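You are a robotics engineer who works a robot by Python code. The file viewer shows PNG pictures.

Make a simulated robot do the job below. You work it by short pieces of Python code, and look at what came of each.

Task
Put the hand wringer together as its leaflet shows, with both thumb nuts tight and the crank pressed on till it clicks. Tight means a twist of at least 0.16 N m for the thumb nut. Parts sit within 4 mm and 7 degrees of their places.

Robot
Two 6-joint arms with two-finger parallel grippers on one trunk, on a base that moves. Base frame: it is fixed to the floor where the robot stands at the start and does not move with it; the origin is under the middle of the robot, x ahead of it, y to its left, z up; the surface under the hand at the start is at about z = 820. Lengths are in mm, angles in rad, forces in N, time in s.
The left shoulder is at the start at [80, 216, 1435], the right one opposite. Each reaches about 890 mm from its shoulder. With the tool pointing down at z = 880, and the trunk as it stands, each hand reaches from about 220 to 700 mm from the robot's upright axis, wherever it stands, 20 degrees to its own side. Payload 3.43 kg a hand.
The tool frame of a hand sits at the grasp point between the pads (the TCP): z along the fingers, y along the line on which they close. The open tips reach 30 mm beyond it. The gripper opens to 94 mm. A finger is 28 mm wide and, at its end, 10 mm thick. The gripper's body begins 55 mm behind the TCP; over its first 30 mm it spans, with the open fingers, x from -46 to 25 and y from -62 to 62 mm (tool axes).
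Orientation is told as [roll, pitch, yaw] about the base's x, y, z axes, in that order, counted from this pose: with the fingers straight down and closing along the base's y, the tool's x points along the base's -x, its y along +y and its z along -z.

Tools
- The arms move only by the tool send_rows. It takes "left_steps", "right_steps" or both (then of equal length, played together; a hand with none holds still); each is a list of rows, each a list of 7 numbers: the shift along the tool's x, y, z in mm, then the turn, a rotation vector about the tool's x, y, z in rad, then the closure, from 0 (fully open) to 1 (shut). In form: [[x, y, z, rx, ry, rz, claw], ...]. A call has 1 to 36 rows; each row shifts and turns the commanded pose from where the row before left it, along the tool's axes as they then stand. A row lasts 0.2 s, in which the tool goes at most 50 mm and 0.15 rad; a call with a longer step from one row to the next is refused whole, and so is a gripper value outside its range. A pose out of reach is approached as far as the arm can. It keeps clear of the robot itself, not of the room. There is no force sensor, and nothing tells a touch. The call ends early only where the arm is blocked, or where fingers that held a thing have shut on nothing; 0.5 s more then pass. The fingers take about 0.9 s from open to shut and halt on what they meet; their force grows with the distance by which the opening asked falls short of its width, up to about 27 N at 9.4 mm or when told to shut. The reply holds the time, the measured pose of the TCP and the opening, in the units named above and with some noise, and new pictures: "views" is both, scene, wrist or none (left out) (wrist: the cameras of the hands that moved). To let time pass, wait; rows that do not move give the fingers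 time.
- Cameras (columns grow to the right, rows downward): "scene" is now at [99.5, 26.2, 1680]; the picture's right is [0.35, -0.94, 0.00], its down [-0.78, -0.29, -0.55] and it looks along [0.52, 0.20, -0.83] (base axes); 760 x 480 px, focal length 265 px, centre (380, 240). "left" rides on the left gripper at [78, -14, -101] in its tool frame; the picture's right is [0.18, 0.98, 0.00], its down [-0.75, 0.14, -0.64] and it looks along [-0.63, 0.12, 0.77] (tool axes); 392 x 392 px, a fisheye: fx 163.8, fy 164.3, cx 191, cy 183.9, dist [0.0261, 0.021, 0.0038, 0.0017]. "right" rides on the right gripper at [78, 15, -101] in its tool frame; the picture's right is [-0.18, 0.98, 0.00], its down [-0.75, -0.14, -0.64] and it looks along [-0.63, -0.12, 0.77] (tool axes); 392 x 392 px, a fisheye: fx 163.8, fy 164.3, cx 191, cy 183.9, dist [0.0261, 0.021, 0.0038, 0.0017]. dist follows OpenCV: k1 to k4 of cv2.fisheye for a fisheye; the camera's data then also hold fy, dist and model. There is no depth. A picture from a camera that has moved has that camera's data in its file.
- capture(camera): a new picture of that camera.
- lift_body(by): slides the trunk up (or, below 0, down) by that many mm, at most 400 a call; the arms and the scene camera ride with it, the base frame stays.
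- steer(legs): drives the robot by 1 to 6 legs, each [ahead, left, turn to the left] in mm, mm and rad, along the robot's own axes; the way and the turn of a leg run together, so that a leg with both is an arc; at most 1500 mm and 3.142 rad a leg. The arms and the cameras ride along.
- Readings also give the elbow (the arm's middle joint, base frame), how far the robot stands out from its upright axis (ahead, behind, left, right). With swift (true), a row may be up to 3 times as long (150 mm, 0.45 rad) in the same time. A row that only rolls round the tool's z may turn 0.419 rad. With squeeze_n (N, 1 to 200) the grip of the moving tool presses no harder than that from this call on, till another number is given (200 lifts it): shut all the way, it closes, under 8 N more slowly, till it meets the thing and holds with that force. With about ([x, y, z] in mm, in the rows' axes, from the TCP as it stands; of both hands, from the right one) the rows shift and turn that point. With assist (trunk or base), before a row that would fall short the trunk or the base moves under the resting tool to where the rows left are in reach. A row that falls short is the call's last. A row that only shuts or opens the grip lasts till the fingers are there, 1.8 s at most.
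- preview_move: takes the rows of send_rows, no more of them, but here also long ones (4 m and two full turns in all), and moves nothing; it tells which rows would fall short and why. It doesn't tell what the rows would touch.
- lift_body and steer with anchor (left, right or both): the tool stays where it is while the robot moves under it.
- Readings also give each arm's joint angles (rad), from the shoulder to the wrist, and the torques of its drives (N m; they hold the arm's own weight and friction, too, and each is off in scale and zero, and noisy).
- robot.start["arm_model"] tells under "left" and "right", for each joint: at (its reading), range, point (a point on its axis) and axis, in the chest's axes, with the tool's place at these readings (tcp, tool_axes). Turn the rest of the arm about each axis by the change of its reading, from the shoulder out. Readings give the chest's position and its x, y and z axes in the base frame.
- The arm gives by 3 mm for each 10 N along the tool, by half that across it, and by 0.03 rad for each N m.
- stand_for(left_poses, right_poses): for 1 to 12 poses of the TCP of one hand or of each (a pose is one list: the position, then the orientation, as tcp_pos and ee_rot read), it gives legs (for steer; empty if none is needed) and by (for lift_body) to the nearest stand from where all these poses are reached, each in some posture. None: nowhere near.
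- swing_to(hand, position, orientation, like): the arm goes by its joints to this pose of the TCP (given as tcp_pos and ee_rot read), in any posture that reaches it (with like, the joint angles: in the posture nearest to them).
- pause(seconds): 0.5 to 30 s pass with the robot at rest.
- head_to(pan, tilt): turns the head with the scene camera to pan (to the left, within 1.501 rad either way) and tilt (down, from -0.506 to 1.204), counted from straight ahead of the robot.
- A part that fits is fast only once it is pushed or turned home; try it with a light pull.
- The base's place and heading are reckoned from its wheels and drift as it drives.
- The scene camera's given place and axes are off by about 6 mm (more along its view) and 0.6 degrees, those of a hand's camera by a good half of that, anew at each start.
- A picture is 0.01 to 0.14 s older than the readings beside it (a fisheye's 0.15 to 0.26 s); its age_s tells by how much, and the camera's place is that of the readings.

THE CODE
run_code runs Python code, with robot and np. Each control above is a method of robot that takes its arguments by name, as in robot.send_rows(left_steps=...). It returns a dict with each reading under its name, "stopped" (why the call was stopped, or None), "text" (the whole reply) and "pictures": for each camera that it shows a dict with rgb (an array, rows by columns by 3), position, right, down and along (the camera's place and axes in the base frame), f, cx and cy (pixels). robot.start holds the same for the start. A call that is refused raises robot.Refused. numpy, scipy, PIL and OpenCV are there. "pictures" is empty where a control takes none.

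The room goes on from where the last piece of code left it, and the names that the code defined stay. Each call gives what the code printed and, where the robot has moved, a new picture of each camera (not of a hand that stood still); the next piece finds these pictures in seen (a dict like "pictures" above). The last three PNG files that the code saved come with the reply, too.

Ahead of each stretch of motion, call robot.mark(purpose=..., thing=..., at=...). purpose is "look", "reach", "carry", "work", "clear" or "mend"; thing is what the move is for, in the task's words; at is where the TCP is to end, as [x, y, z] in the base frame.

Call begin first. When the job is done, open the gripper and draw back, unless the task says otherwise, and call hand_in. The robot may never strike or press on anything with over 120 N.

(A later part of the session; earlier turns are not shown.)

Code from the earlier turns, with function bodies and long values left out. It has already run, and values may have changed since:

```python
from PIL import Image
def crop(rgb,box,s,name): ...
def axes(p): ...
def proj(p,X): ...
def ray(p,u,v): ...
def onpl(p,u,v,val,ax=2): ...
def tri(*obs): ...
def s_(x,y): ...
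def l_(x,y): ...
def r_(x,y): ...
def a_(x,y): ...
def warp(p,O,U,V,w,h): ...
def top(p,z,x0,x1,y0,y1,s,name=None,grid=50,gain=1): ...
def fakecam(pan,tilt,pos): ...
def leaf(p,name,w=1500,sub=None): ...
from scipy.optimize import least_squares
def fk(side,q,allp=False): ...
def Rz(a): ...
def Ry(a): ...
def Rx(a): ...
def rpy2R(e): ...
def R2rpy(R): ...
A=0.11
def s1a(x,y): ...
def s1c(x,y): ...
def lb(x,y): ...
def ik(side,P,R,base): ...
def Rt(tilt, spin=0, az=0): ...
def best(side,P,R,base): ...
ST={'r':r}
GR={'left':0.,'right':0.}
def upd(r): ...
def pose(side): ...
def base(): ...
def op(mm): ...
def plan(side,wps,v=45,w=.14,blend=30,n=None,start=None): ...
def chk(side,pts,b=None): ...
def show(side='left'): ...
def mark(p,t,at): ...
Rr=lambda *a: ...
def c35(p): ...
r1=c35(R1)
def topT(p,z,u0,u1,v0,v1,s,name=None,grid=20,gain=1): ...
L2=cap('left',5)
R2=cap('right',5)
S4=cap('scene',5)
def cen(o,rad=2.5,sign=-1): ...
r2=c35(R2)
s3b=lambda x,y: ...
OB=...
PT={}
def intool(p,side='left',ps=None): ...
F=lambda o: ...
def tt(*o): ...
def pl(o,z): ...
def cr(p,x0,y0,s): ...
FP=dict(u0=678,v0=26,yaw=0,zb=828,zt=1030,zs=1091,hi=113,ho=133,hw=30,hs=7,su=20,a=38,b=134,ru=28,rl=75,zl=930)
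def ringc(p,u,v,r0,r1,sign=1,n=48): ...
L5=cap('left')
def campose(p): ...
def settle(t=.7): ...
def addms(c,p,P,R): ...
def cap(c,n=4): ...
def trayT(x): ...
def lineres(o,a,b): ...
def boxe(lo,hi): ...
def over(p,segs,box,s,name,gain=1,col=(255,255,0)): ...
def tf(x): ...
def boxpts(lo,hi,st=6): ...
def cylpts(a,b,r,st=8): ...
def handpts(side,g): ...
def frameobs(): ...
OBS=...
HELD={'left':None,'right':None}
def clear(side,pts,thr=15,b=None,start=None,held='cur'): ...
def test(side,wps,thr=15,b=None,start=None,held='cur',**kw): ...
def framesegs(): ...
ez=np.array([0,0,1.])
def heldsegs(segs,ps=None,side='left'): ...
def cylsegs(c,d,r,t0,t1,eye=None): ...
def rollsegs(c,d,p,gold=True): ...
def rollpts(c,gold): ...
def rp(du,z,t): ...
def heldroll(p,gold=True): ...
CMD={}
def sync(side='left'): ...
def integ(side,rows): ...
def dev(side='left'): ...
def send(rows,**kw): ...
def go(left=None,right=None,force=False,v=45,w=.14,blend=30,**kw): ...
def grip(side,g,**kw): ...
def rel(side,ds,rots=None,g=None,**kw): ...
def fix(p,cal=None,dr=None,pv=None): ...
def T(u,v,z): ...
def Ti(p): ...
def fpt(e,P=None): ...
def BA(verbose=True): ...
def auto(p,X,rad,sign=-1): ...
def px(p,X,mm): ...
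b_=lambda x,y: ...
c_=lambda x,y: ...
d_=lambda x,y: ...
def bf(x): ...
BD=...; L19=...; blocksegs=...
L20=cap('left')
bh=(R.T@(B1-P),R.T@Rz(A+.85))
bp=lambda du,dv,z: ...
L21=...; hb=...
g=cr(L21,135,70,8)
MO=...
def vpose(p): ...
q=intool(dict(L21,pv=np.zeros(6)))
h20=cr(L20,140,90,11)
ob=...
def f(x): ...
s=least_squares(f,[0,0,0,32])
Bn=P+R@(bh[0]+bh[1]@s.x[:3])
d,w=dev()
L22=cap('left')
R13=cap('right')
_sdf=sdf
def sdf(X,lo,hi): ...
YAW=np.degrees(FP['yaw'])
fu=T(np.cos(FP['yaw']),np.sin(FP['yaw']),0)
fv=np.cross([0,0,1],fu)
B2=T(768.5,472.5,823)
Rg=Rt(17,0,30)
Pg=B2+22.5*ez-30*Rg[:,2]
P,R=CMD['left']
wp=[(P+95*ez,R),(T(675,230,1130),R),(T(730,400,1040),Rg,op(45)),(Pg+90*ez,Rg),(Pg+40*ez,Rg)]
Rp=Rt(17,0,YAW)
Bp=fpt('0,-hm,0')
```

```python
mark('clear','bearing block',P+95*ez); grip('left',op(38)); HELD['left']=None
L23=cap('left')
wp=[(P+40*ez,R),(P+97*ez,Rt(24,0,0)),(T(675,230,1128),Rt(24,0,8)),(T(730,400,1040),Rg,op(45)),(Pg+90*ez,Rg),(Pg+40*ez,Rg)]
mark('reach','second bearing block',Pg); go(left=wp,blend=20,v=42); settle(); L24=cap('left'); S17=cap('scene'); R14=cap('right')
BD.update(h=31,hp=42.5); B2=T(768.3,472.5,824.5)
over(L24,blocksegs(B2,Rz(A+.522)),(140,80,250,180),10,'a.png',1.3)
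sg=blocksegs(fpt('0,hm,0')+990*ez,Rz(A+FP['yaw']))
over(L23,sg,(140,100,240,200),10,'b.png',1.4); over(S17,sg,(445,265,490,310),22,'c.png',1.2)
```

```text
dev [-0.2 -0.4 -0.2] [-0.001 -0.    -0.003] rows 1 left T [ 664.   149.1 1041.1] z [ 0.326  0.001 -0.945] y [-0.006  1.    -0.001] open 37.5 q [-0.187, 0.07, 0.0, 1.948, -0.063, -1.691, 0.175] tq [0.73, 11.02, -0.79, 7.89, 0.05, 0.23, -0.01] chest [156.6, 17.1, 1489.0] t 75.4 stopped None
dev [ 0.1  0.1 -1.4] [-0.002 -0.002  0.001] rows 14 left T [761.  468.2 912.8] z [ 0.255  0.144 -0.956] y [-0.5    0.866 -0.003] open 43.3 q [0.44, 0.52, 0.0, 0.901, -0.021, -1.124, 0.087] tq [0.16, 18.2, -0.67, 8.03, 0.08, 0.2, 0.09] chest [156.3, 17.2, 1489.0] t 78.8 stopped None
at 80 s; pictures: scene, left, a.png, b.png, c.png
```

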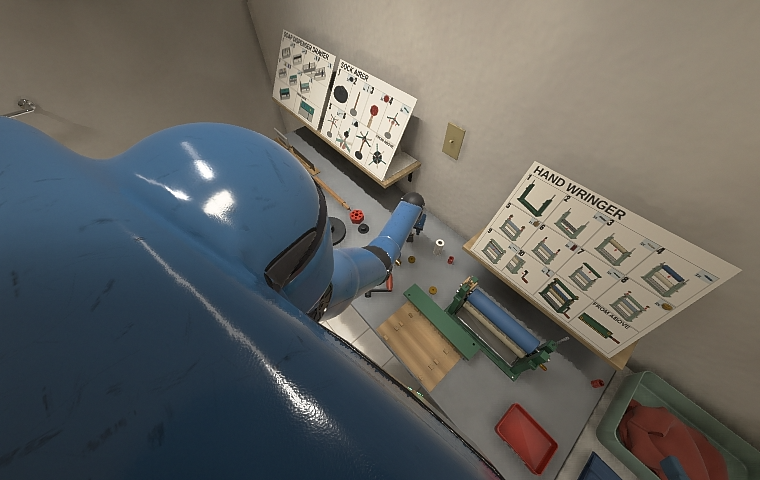

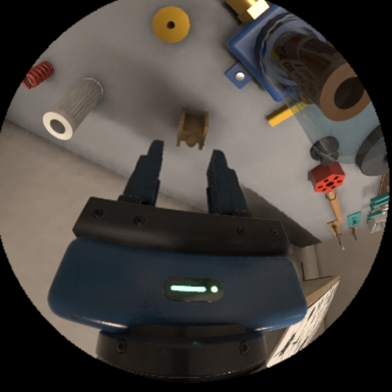

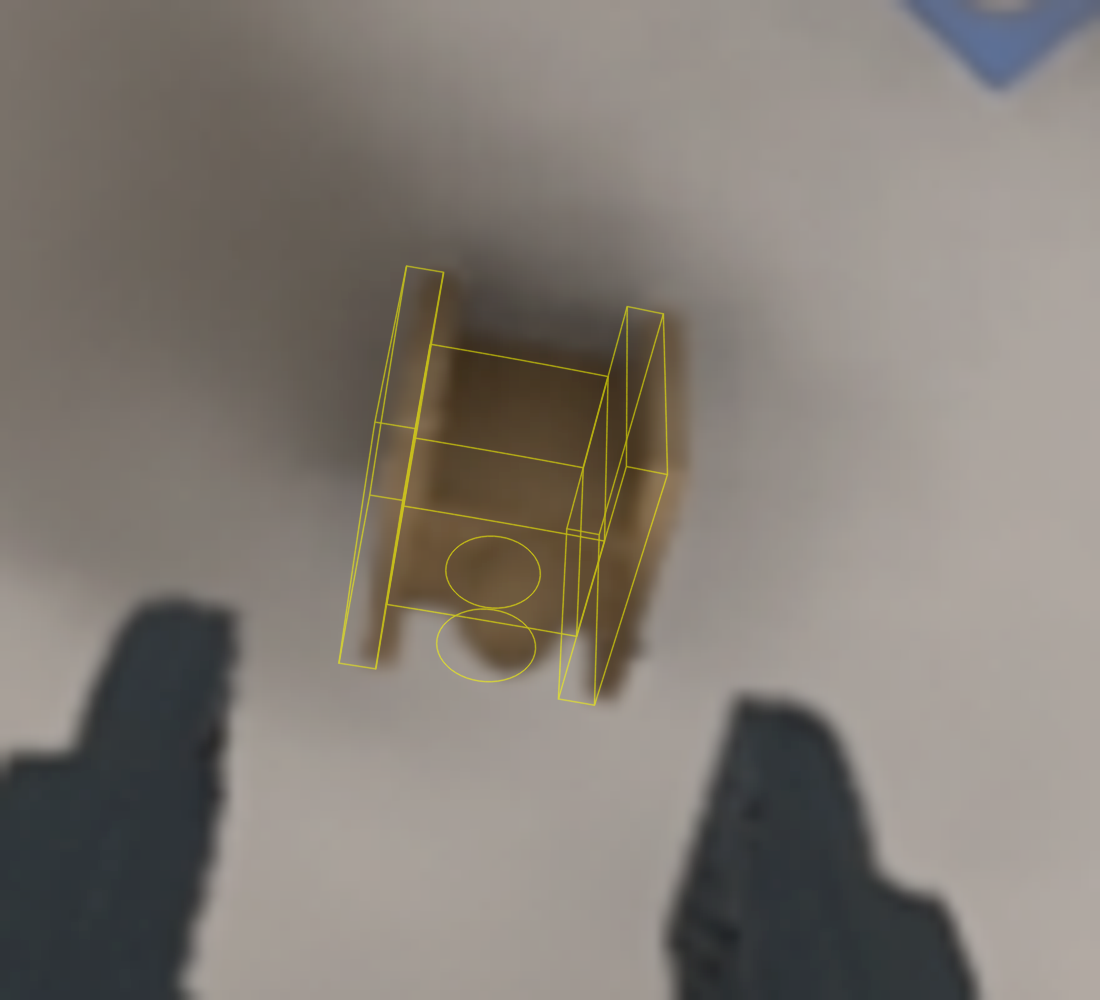

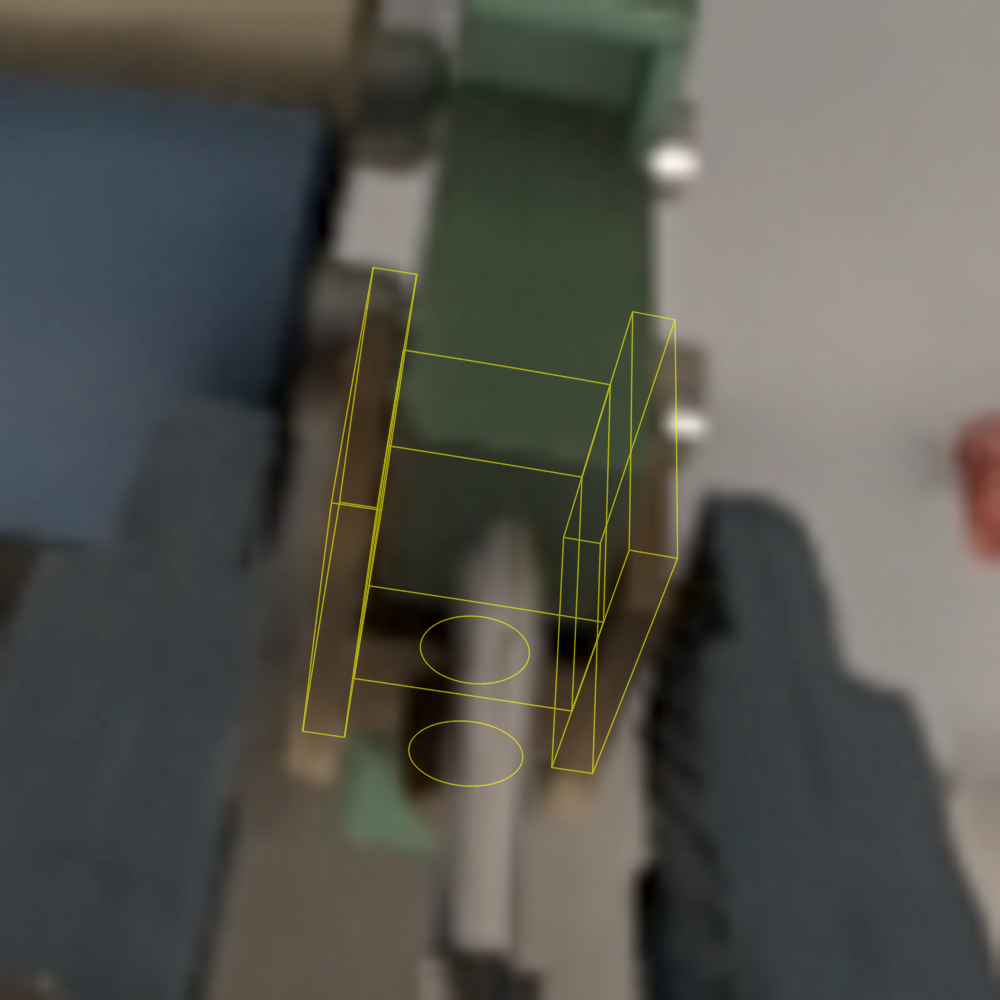

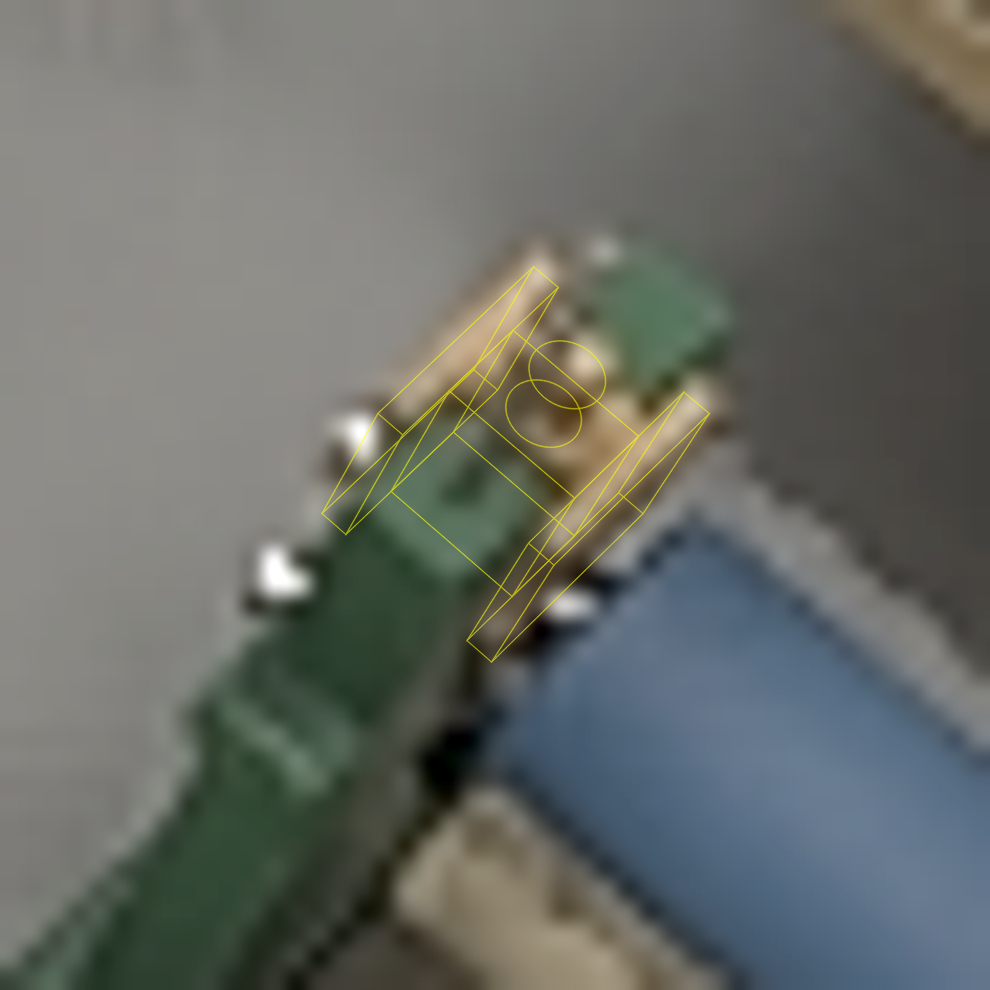

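```python
k=cr(L23,140,100,10)
def tanz(o1,o2,u):
    (o,d1),(o,d2)=ray(*F(o1)),ray(*F(o2)); o=Ti(o); a=[np.arctan2(Ti(d)[2],Ti(d)[0]) for d in (d1,d2)]; m=np.mean(a); D=(u-o[0])/np.cos(m); return o[2]+D*np.sin(m),D*np.sin(abs(a[0]-a[1])/2)
print('cream collar',tanz(k(410,30),k(392,165),674.6),'cream axle',tanz(k(680,100),k(672,198),674.4),'blue axle',tanz(k(685,345),k(690,460),674.4))
B2=T(768.3,472.5,824)+2.2*Rg[:,1]; Pg=B2+21*ez-30*Rg[:,2]
go(left=[(Pg,Rg)],v=20); grip('left',1); L25=cap('left')
P,R=L25['pose']; bh=(R.T@(B2-P),R.T@Rz(A+.522)); print(bh[0])
over(L25,hb(L25['pose']),(140,90,240,190),11,'a.png',1.4)
HELD['left']=np.vstack([boxpts([-16.8,-14.7,0],[16.8,-10.5,31],3),boxpts([-16.8,10.5,0],[16.8,14.7,31],3),boxpts([-6.9,-10.5,0],[6.9,10.5,43],3)])@bh[1].T+bh[0]; OBS.pop('block2')
Rp=Rt(17,0,YAW); Bp=fpt('0,-hm,0')
wp=[(Pg+70*ez,Rg),(T(730,440,1030),Rg),(T(570,230,1075),Rt(26,0,10)),(T(570,60,1085),Rt(24,0,0)),bp(-45,0,1042),bp(-4,0,1040),bp(-1,0,1032)]
pts=test('left',wp,start=CMD['left'],thr=25,v=42,blend=40); cl=clear('left',pts,20,None,CMD['left'])
if all(v[0]>4.5 for k,v in cl.items()) and 26<ST['r']['left_opening']<31:
    mark('carry','second bearing block',bp(0,0,993)[0]); go(left=wp,v=42,blend=40); settle(); L26=cap('left'); R15=cap('right'); S18=cap('scene')
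    over(L26,hb(L26['pose'])+framesegs(),(135,70,255,210),8,'b.png',1.4)
    over(R15,hb(L26['pose'])+framesegs(),(235,50,290,105),18,'c.png',1.3)
```

```text
cream collar (np.float64(934.8105953006459), np.float64(8.656769565268744)) cream axle (np.float64(935.0417573946474), np.float64(6.297781661182741)) blue axle (np.float64(982.8064163583917), np.float64(6.045948749766355))
dev [-0.6 -1.2 -0.4] [-0.002 -0.002  0.001] rows 4 left T [759.1 468.8 873.3] z [ 0.255  0.144 -0.956] y [-0.5    0.866 -0.003] open 43.3 q [0.445, 0.588, 0.0, 0.646, -0.023, -0.937, 0.087] tq [0.61, 19.94, -0.69, 7.21, 0.07, 0.33, 0.11] chest [156.4, 17.3, 1489.0] t 80.8 stopped None
dev [-0.3  0.5 -1.5] [-0.002 -0.002  0.001] rows 1 left T [759.3 470.5 872.2] z [ 0.255  0.144 -0.956] y [-0.5    0.866 -0.003] open 28.6 q [0.447, 0.588, 0.0, 0.646, -0.023, -0.937, 0.086] tq [0.45, 19.04, -0.95, 6.95, 0.04, 0.29, 0.12] chest [156.4, 17.4, 1489.0] t 81.8 stopped None
[ 5.443  0.452 49.129]
reach (0.132, 17, 21) clear {('body', 'filter'): (13.5, 0), ('cam', 'filter'): (23.5, 0), ('fingers', 'table'): (24.0, 0), ('load', 'table'): (8.2, 0), ('load', 'prongNR'): (9.7, 20), ('load', 'studR'): (6.9, 20), ('fingers', 'studR'): (11.8, 20), ('load', 'prongFR'): (9.6, 20)}
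dev [-0.3  0.5  0.5] [-0.003 -0.005  0.   ] rows 21 left T [ 666.2  -99.1 1081.1] z [ 0.297 -0.    -0.955] y [-0.009  1.    -0.003] open 28.6 q [-0.712, 0.419, 0.0, 1.597, -0.197, -1.78, 0.654] tq [0.78, 18.25, -1.05, 7.83, -0.09, 0.23, 0.07] chest [156.6, 18.3, 1489.0] t 86.5 stopped None
at 87 s; pictures: scene, left, a.png, b.png, c.png
```

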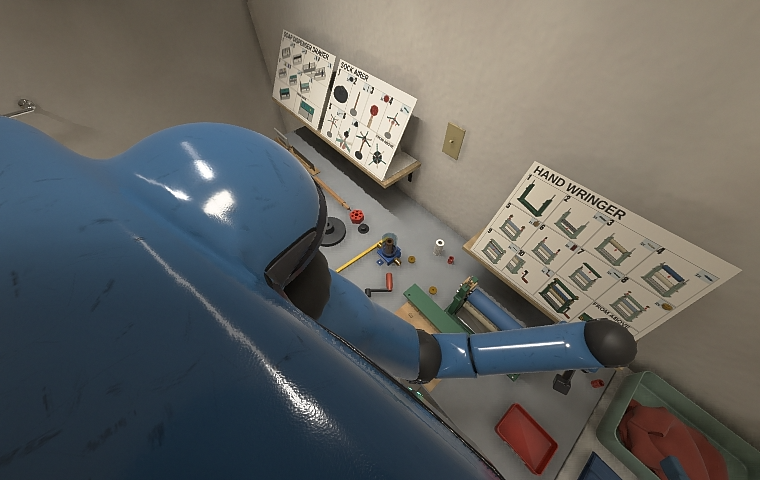

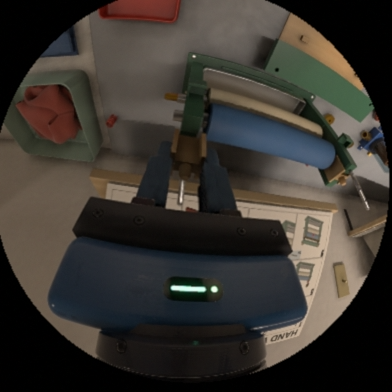

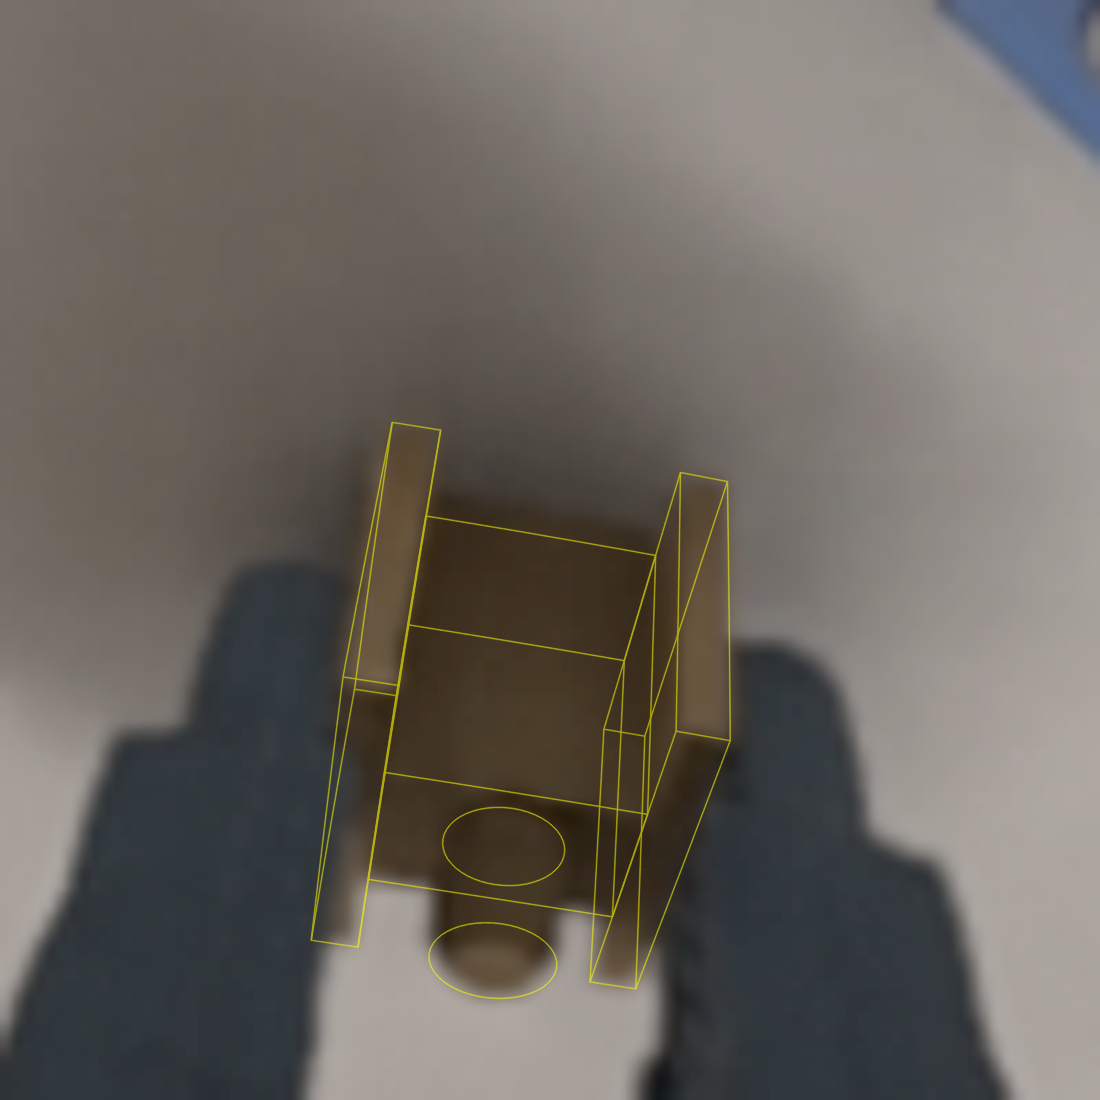

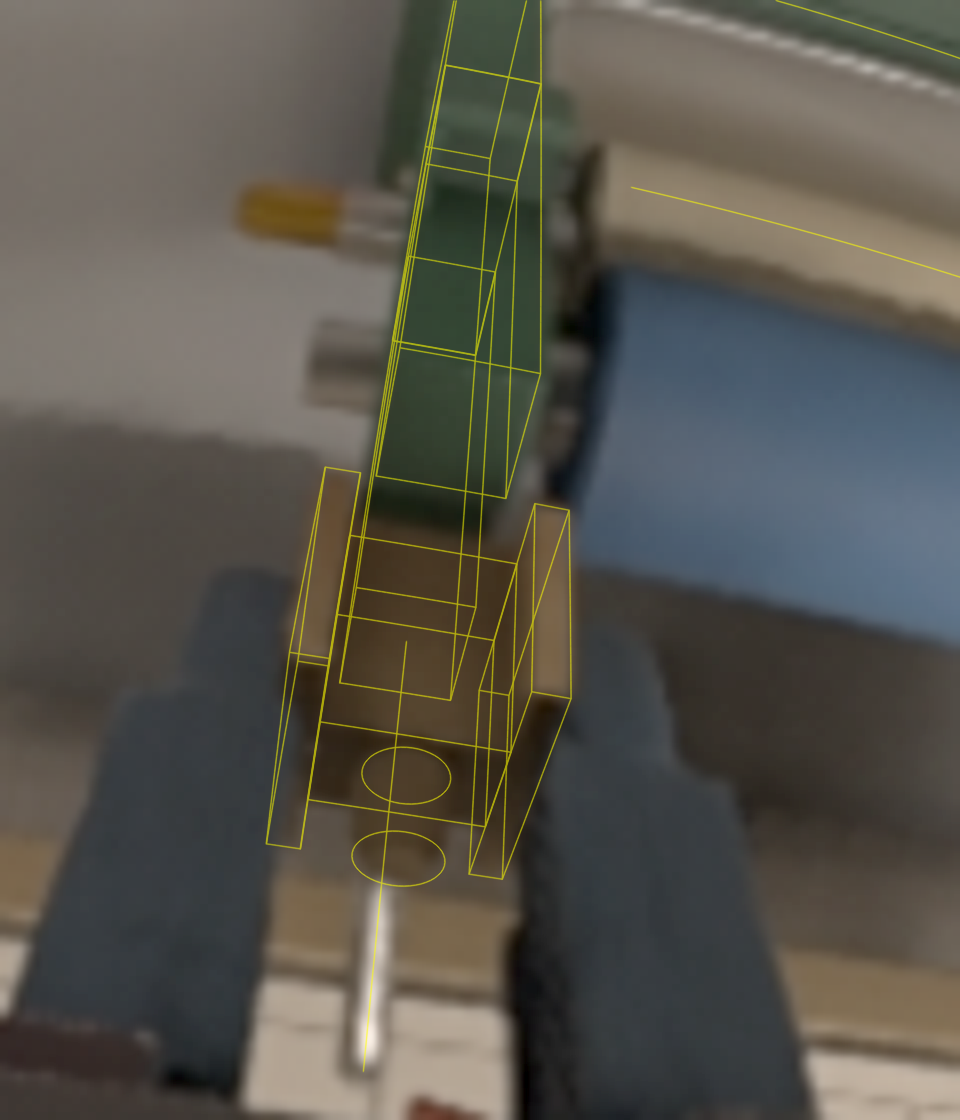

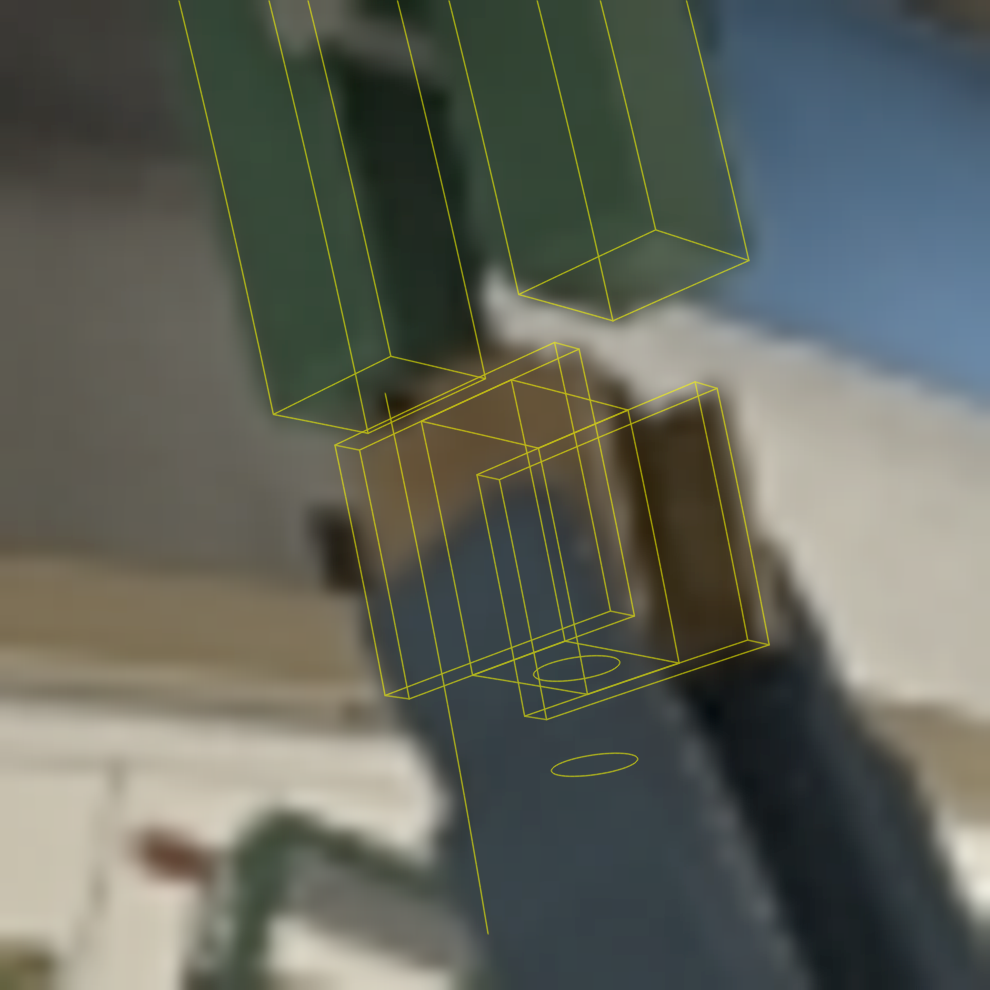

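```python
rel('left',[1.0*fu-.2*fv-2*ez,-5*ez,-6*ez,-6*ez])
d,w=dev()
if d[2]<2 and np.linalg.norm(w)<.012: rel('left',[-8*ez,-7*ez,-4.5*ez])
L27=cap('left'); R16=cap('right'); sg=blocksegs(fpt('0,-hm,0')+993*ez,Rz(A+FP['yaw']))
over(L27,sg,(135,80,255,220),8,'a.png',1.4); over(R16,sg,(235,45,290,100),18,'b.png',1.3)
# springs and tub
l26=lambda u,v:(L26,u,v)
topT(fix(S17),860,480,960,-520,-100,2.5,'c.png',50);
```

```text
dev [ 0.  -0.3  0.5] [-0.003 -0.005  0.   ] rows 4 left T [ 667.5 -100.1 1062.1] z [ 0.297 -0.    -0.955] y [-0.009  1.    -0.003] open 28.6 q [-0.71, 0.408, 0.0, 1.553, -0.199, -1.724, 0.665] tq [-0.47, 16.28, -1.04, 7.14, 0.5, -0.4, -0.01] chest [158.1, 17.8, 1490.5] t 88.2 stopped None
dev [ 1.8 -0.3  0.8] [-0.004 -0.004  0.   ] rows 3 left T [ 669.4 -100.1 1042.9] z [ 0.296 -0.001 -0.955] y [-0.009  1.    -0.004] open 28.6 q [-0.71, 0.394, 0.0, 1.511, -0.195, -1.67, 0.675] tq [-0.52, 15.08, -0.62, 7.2, 0.62, -0.52, 0.05] chest [158.3, 17.7, 1490.5] t 89.3 stopped None
at 89 s; pictures: scene, left, a.png, b.png, c.png
```

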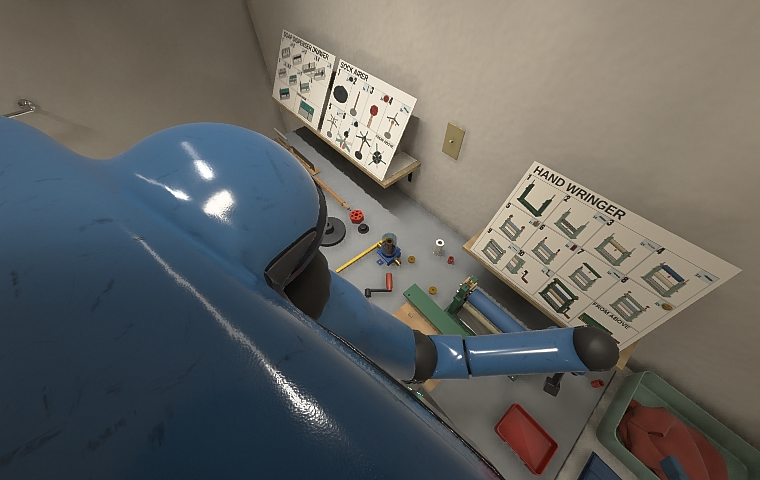

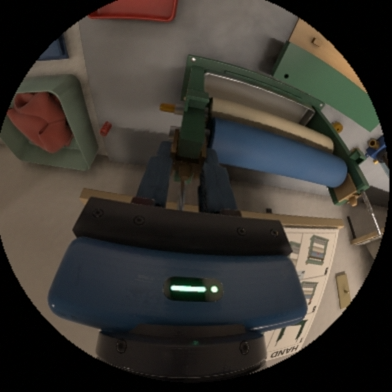

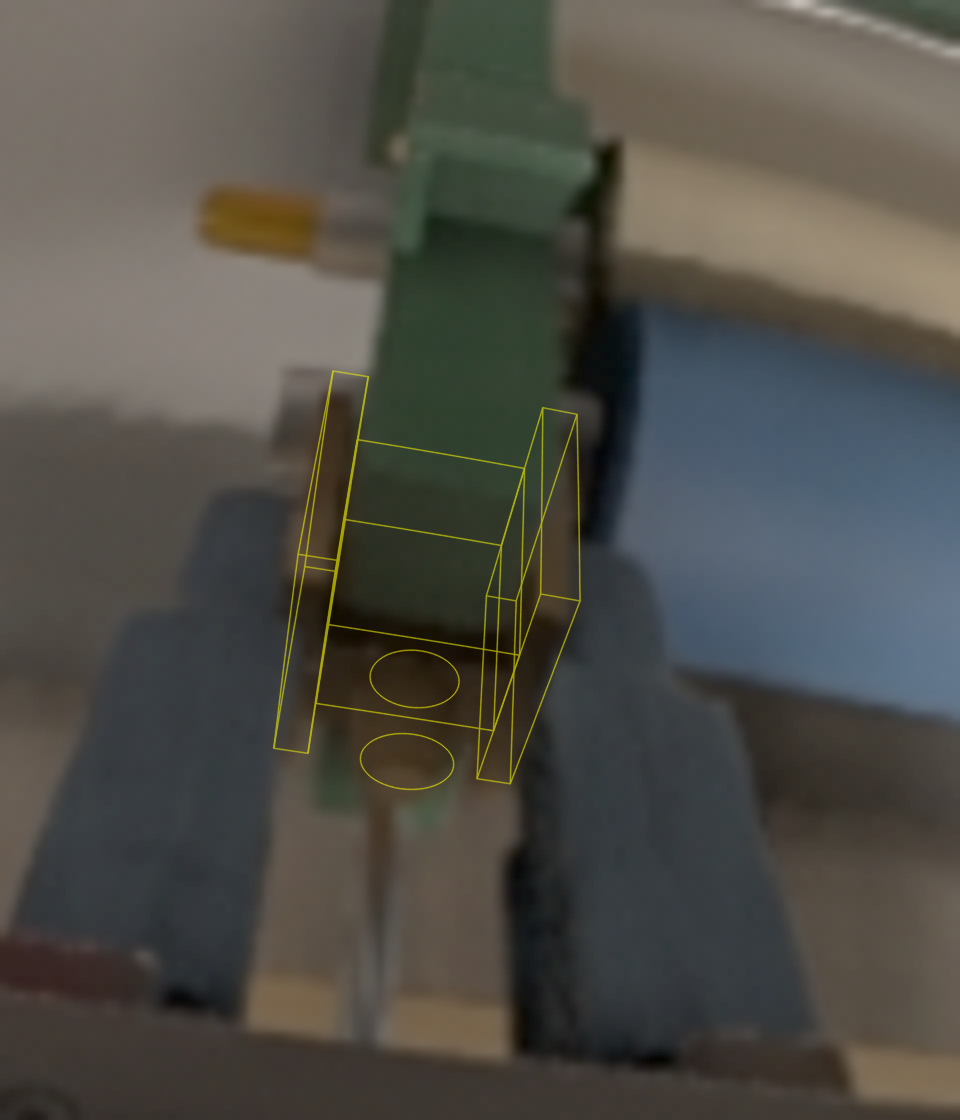

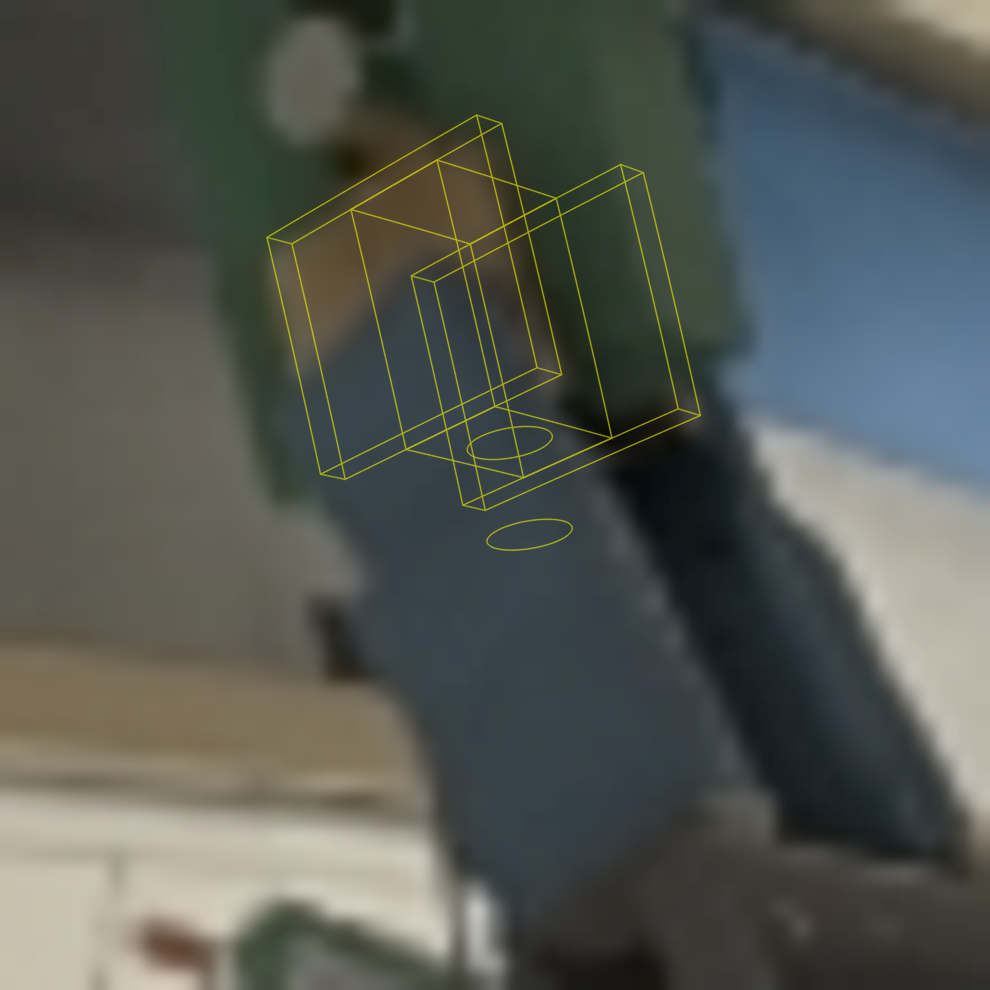

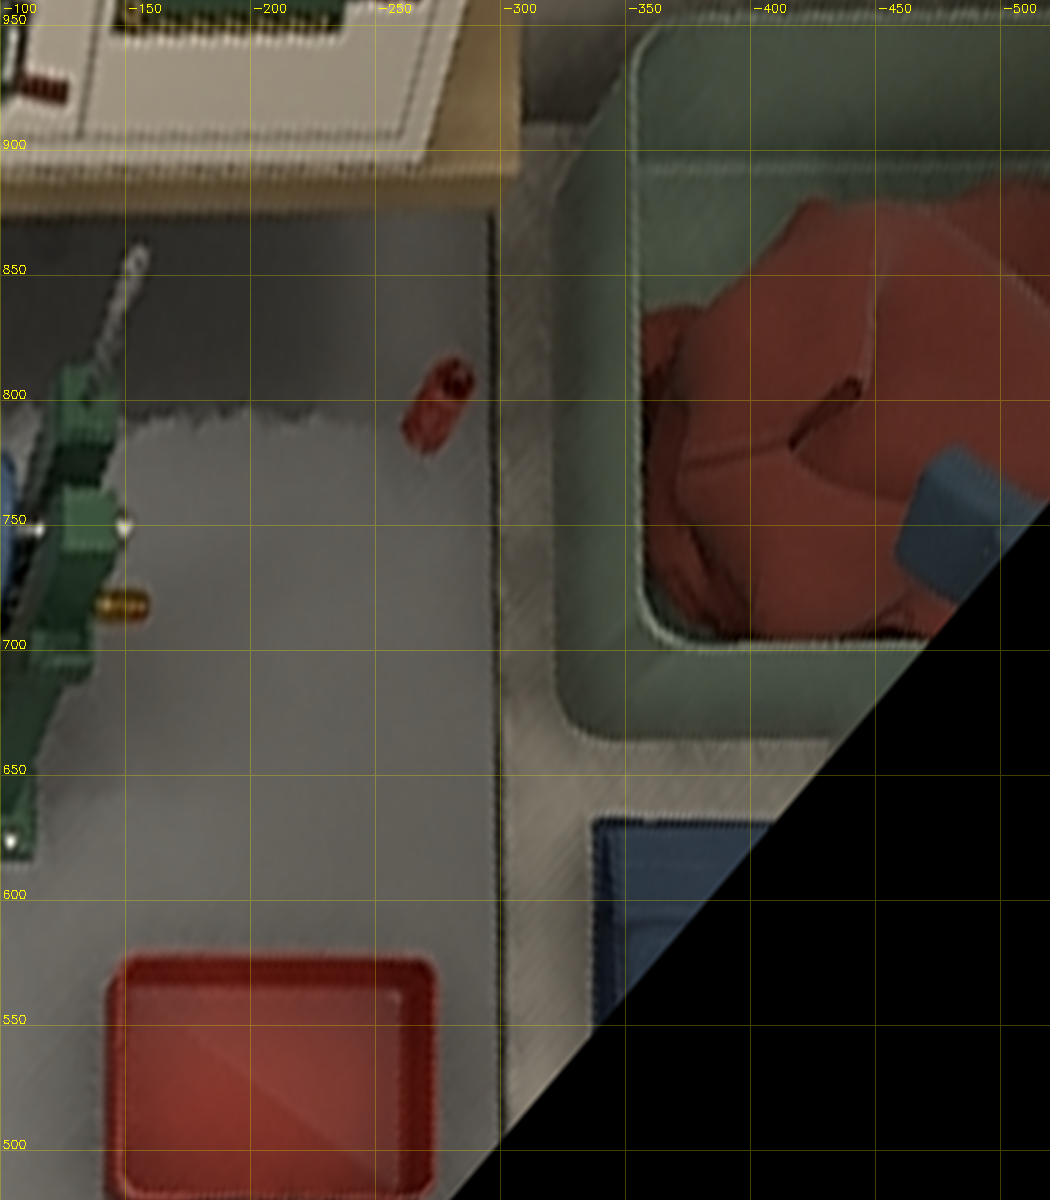

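```python
u,v=proj(fix(S17),T(709,-362,860)); print('tub rim',tt((S17,u,v),r2(460,228),r1(522,237)))
u,v=proj(fix(S17),T(670,-328,860)); print('tub foot',tt((S17,u,v),r2(447,78),r1(505,160)))
u,v=proj(fix(S17),T(808,-281.5,860)); print('spring2 top',tt((S17,u,v),r2(547,279),r1(577,266),(L26,108.5,124.5),(L27,103,132.5)))
SYMR=[((490,545),(868,481),30,2),((358,827),(995,761),21,0),((474,824),(845,789),21,0),((343,783),(1022,703),21,0)]
q=intool(dict(R16,pv=np.zeros(6)),'right')
for a,b,val,ax in SYMR: print(onpl(q,a[0]/3.5-.5,a[1]/3.5-.5,val,ax),onpl(q,b[0]/3.5-.5,b[1]/3.5-.5,val,ax))
def sprsegs(O,p,d=ez,h=33): return cylsegs(O,d,9.5,0,h,fix(p)['position'])
def tile(items,name,half=24,s=10,gain=1.2,cols=3):
    ims=[]
    for p,X,sg in items:
        u,v=proj(fix(p),X); x0,y0=int(u)-half,int(v)-half; print('tile',len(ims),x0,y0); over(p,sg,(x0,y0,x0+2*half,y0+2*half),s,'/tmp/t.png',gain); ims.append(np.array(Image.open('/tmp/t.png')))
    while len(ims)%cols: ims.append(ims[0]*0)
    Image.fromarray(np.vstack([np.hstack(ims[i:i+cols]) for i in range(0,len(ims),cols)])).save(name)
SP1=T(811.2,288,821); SP2=T(815,-281,821)
tile([(p,SP1+16*ez,sprsegs(SP1,p)) for p in (L19,L20,L24,L2,L5,L21)],'a.png')
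tile([(p,SP2+16*ez,sprsegs(SP2,p)) for p in (R2,R16,L26,L27,S17,S4)],'b.png',16,15)
```

```text
tub rim (array([ 700.2, -353.6,  875.3]), [1.1, 1.6, 2.2])
tub foot (array([ 699.9, -355.1,  797.2]), [0.7, 3.5, 3.0])
spring2 top (array([ 813.5, -284. ,  852.4]), [0.7, 1.8, 1.1, 1.1, 2.0])
[ 12.964 -49.026  30.   ] [13.634 51.649 30.   ]
[ 21.    -42.8   -63.022] [ 21.     42.306 -62.897]
[ 21.    -23.457 -63.   ] [ 21.     23.178 -63.129]
[ 21.    -49.495 -54.738] [ 21.     49.771 -54.686]
tile 0 99 119
tile 1 89 142
tile 2 12 50
tile 3 175 25
tile 4 282 7
tile 5 212 112
tile 0 139 56
tile 1 132 6
tile 2 96 104
tile 3 90 113
tile 4 580 365
tile 5 619 357
at 89 s; pictures: a.png, t.png, b.png
```

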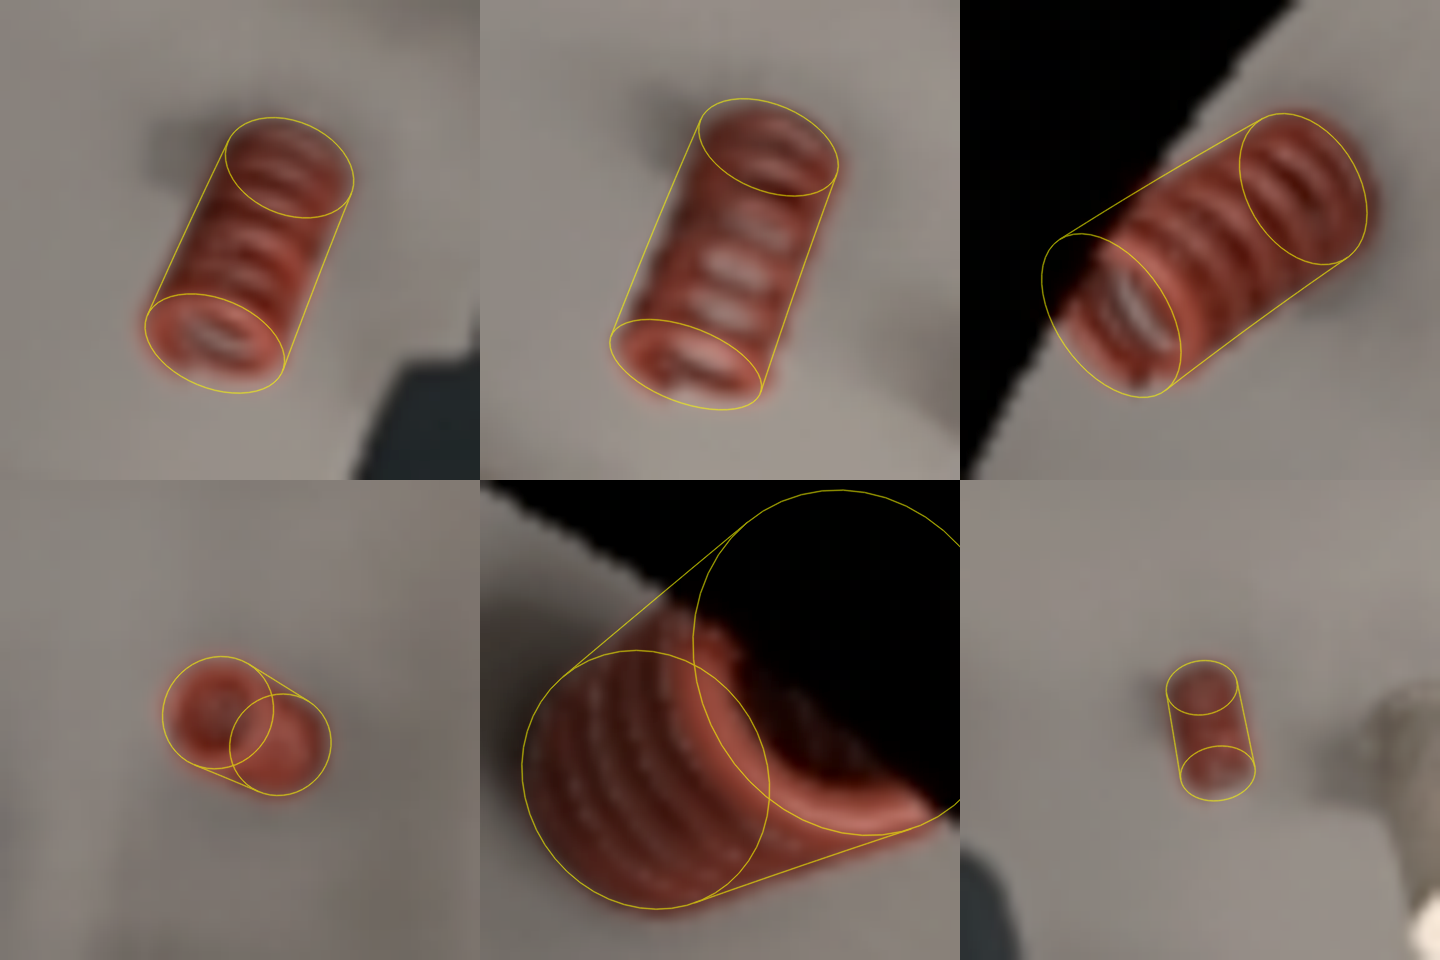

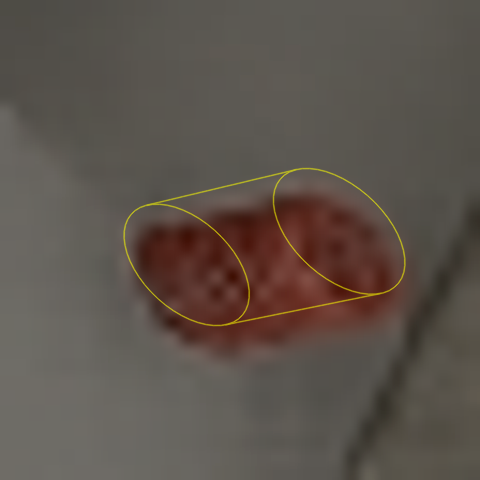

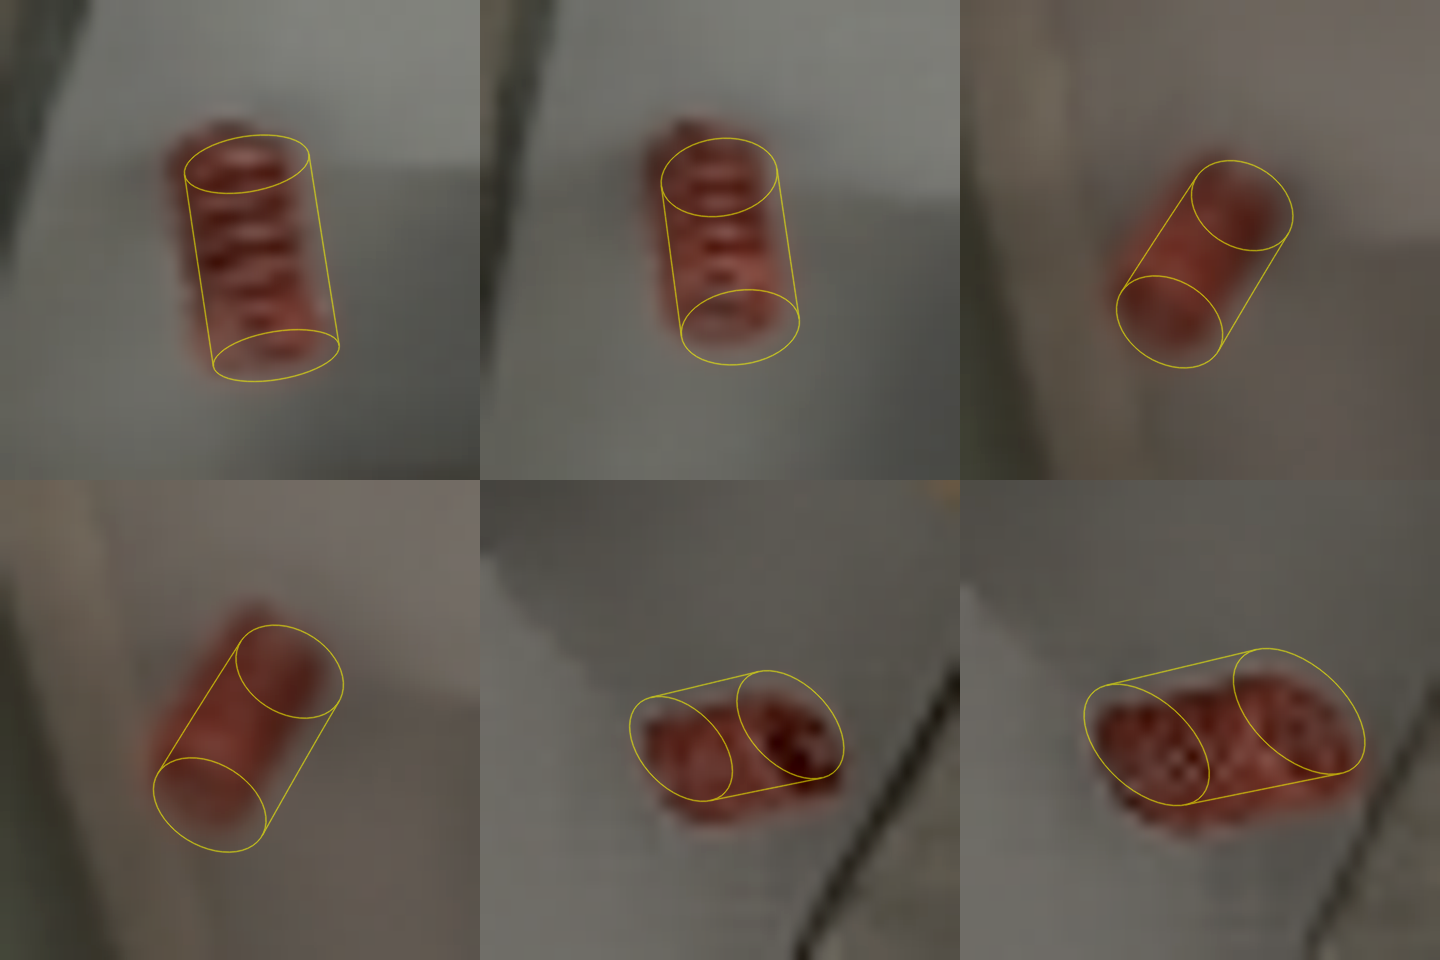

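```python
OBS['tub']=([690,-700,790],[950,-342,880]); OBS['side']=([380,-1500,700],[960,-318,825]); OBS['blockL']=([657,135,990],[692,165,1026]); OBS['blockR']=([659,-115,990],[694,-85,1026])
for n,e_ in (('pegL','0,hm,0'),('pegR','0,-hm,0')): OBS[n]=([*Ti(fpt(e_))[:2],1020],[5,1037])
SP2=T(812.3,-283.3,821); OBS['spr1']=([811.2,288,819],[9.6,854]); OBS['spr2']=([812.3,-283.3,819],[9.6,854]); HELD['left']=None
RL=Rt(30,0,-6); RR=Rt(32,0,8); PL=SP1+15*ez-30*RL[:,2]; PR=SP2+15*ez-30*RR[:,2]
P,R=CMD['left']; sync('right')
wl=[(P+32*ez,R),(T(610,-80,1090),Rt(24,0,0)),(T(565,120,1080),Rt(30,0,0)),(T(590,260,1020),RL,op(34)),(T(740,296,945),RL),(PL+38*ez-10*fu,RL)]
wr=[(T(660,-310,1030),Rt(42,0,14),op(34)),(T(760,-292,935),RR),(PR+38*ez-10*fu,RR)]
GR['left']=op(38); test('left',wl+[(PL,)],start=CMD['left'],thr=25,blend=40); GR['left']=1; test('right',wr+[(PR,)],start=CMD['right'],thr=25,blend=40); print(ik('left',PL,RL,base())[0],ik('right',PR,RR,base())[0])
```

```text
reach (0.217, 2, 18) clear {('body', 'studR'): (21.0, 0), ('fingers', 'prongNR'): (10.3, 0), ('fingers', 'prongFR'): (10.5, 0), ('fingers', 'studR'): (16.2, 0), ('fingers', 'blue'): (8.6, 0), ('fingers', 'blockR'): (3.6, 0), ('fingers', 'pegR'): (12.4, 1), ('body', 'shelf'): (-2.5, 15), ('body', 'leaflet'): (15.3, 16), ('wrist', 'shelf'): (12.7, 16), ('fingers', 'cart'): (13.7, 17), ('fingers', 'spr1'): (6.9, 17), ('fingers', 'table'): (7.0, 17), ('body', 'cart'): (21.7, 17)}
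reach (0.317, 0, 10) clear {('body', 'shelf'): (-0.6, 7), ('fingers', 'tub'): (19.9, 9), ('fingers', 'spr2'): (6.9, 9), ('fingers', 'table'): (6.6, 9), ('fingers', 'side'): (6.8, 9), ('body', 'tub'): (14.8, 9)}
(array([ 0.183,  0.387,  0.   ,  0.882,  0.205, -0.774, -0.399]), np.float64(0.8472222333550691), np.float64(646.6988436749981)) (array([ 0.188,  0.372,  0.   ,  0.891,  0.253, -0.746, -0.468]), np.float64(0.8565601349936818), np.float64(645.750433946255))
at 89 s; pictures: none, as the robot has not moved
```

```python
wl=[(P+32*ez,R),(T(610,-80,1090),Rt(24,0,0)),(T(565,120,1080),Rt(30,0,0)),(T(585,260,1015),RL,op(34)),(T(715,298,915),RL),(PL+24*ez-32*fu+3*fv,RL)]
wr=[(T(640,-310,1020),Rt(42,0,14),op(34)),(T(720,-296,915),RR),(PR+24*ez-32*fu-4*fv,RR)]
def safe(side,wps,lim=5,ignore=(),**kw):
    rows,pts=plan(side,wps,start=CMD[side],**kw); cl=clear(side,pts,20,None,CMD[side]); c=chk(side,pts); print(side,'reach',c,cl)
    return c[0]>0.01 and all(v[0]>lim for k,v in cl.items() if k not in ignore and k[1] not in ignore)
GR['left']=op(38); ok=safe('left',wl+[(PL,)],ignore=['blockR'],blend=40) & safe('right',wr+[(PR,)],blend=40); GR['left']=1
if ok:
    mark('clear','second bearing block',P+32*ez); grip('left',op(38)); L28=cap('left')
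    mark('reach','springs',PL); go(left=wl,right=wr,blend=40); settle()
    L29=cap('left'); R17=cap('right'); S19=cap('scene')
    tile([(L29,SP1+16*ez,sprsegs(SP1,L29)),(R17,SP2+16*ez,sprsegs(SP2,R17))],'a.png',32,10,cols=2)
    over(S19,[],(440,260,580,385),9,'b.png',1.1)
```

```text
left reach (0.218, 2, 18) {('fingers', 'prongNR'): (10.3, 0), ('fingers', 'prongFR'): (10.5, 0), ('fingers', 'studR'): (16.2, 0), ('fingers', 'blue'): (8.5, 0), ('fingers', 'blockR'): (3.6, 0), ('fingers', 'pegR'): (12.4, 1), ('body', 'shelf'): (14.7, 16), ('fingers', 'cart'): (13.7, 17), ('fingers', 'spr1'): (7.2, 17), ('fingers', 'table'): (7.0, 17), ('wrist', 'shelf'): (16.6, 17)}
right reach (0.314, 0, 11) {('fingers', 'tub'): (16.3, 8), ('body', 'shelf'): (19.8, 9), ('fingers', 'spr2'): (7.3, 10), ('fingers', 'table'): (6.6, 10), ('fingers', 'side'): (6.8, 10), ('body', 'tub'): (14.8, 10)}
dev [-1.1 -0.   0.8] [-0.003 -0.002 -0.002] rows 1 left T [ 666.5  -99.9 1042.9] z [ 0.295 -0.001 -0.956] y [-0.007  1.    -0.003] open 37.7 q [-0.71, 0.394, 0.0, 1.511, -0.195, -1.674, 0.675] tq [-0.04, 16.29, -0.77, 7.94, -0.11, 0.26, 0.13] chest [157.9, 18.3, 1490.9] t 90.2 stopped None
dev [ 0.4 -0.8 -0.5] [-0.001  0.001 -0.002] rows 17 left T [764.6 291.5 885.5] z [ 0.497 -0.054 -0.866] y [ 0.106  0.994 -0.001] open 34.6 q [0.201, 0.25, 0.0, 1.169, 0.194, -0.923, -0.384] tq [1.03, 14.47, -0.83, 8.18, 0.26, 0.51, 0.08] chest [157.7, 18.4, 1490.9] t 94.8 stopped None
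dev [ 0.8 -0.2  0.9] [ 0.002 -0.003 -0.001] rows 17 right T [ 765.4 -290.   886.3] z [ 0.528  0.075 -0.846] y [-0.139  0.99   0.002] open 33.4 q [0.215, 0.234, 0.0, 1.18, 0.243, -0.894, -0.456] tq [0.17, 14.98, -0.5, 5.67, 0.1, 0.6, -0.05] chest [157.7, 18.4, 1490.9] t 94.8 stopped None
tile 0 153 121
tile 1 162 119
at 96 s; pictures: scene, right, left, t.png, a.png, b.png
```

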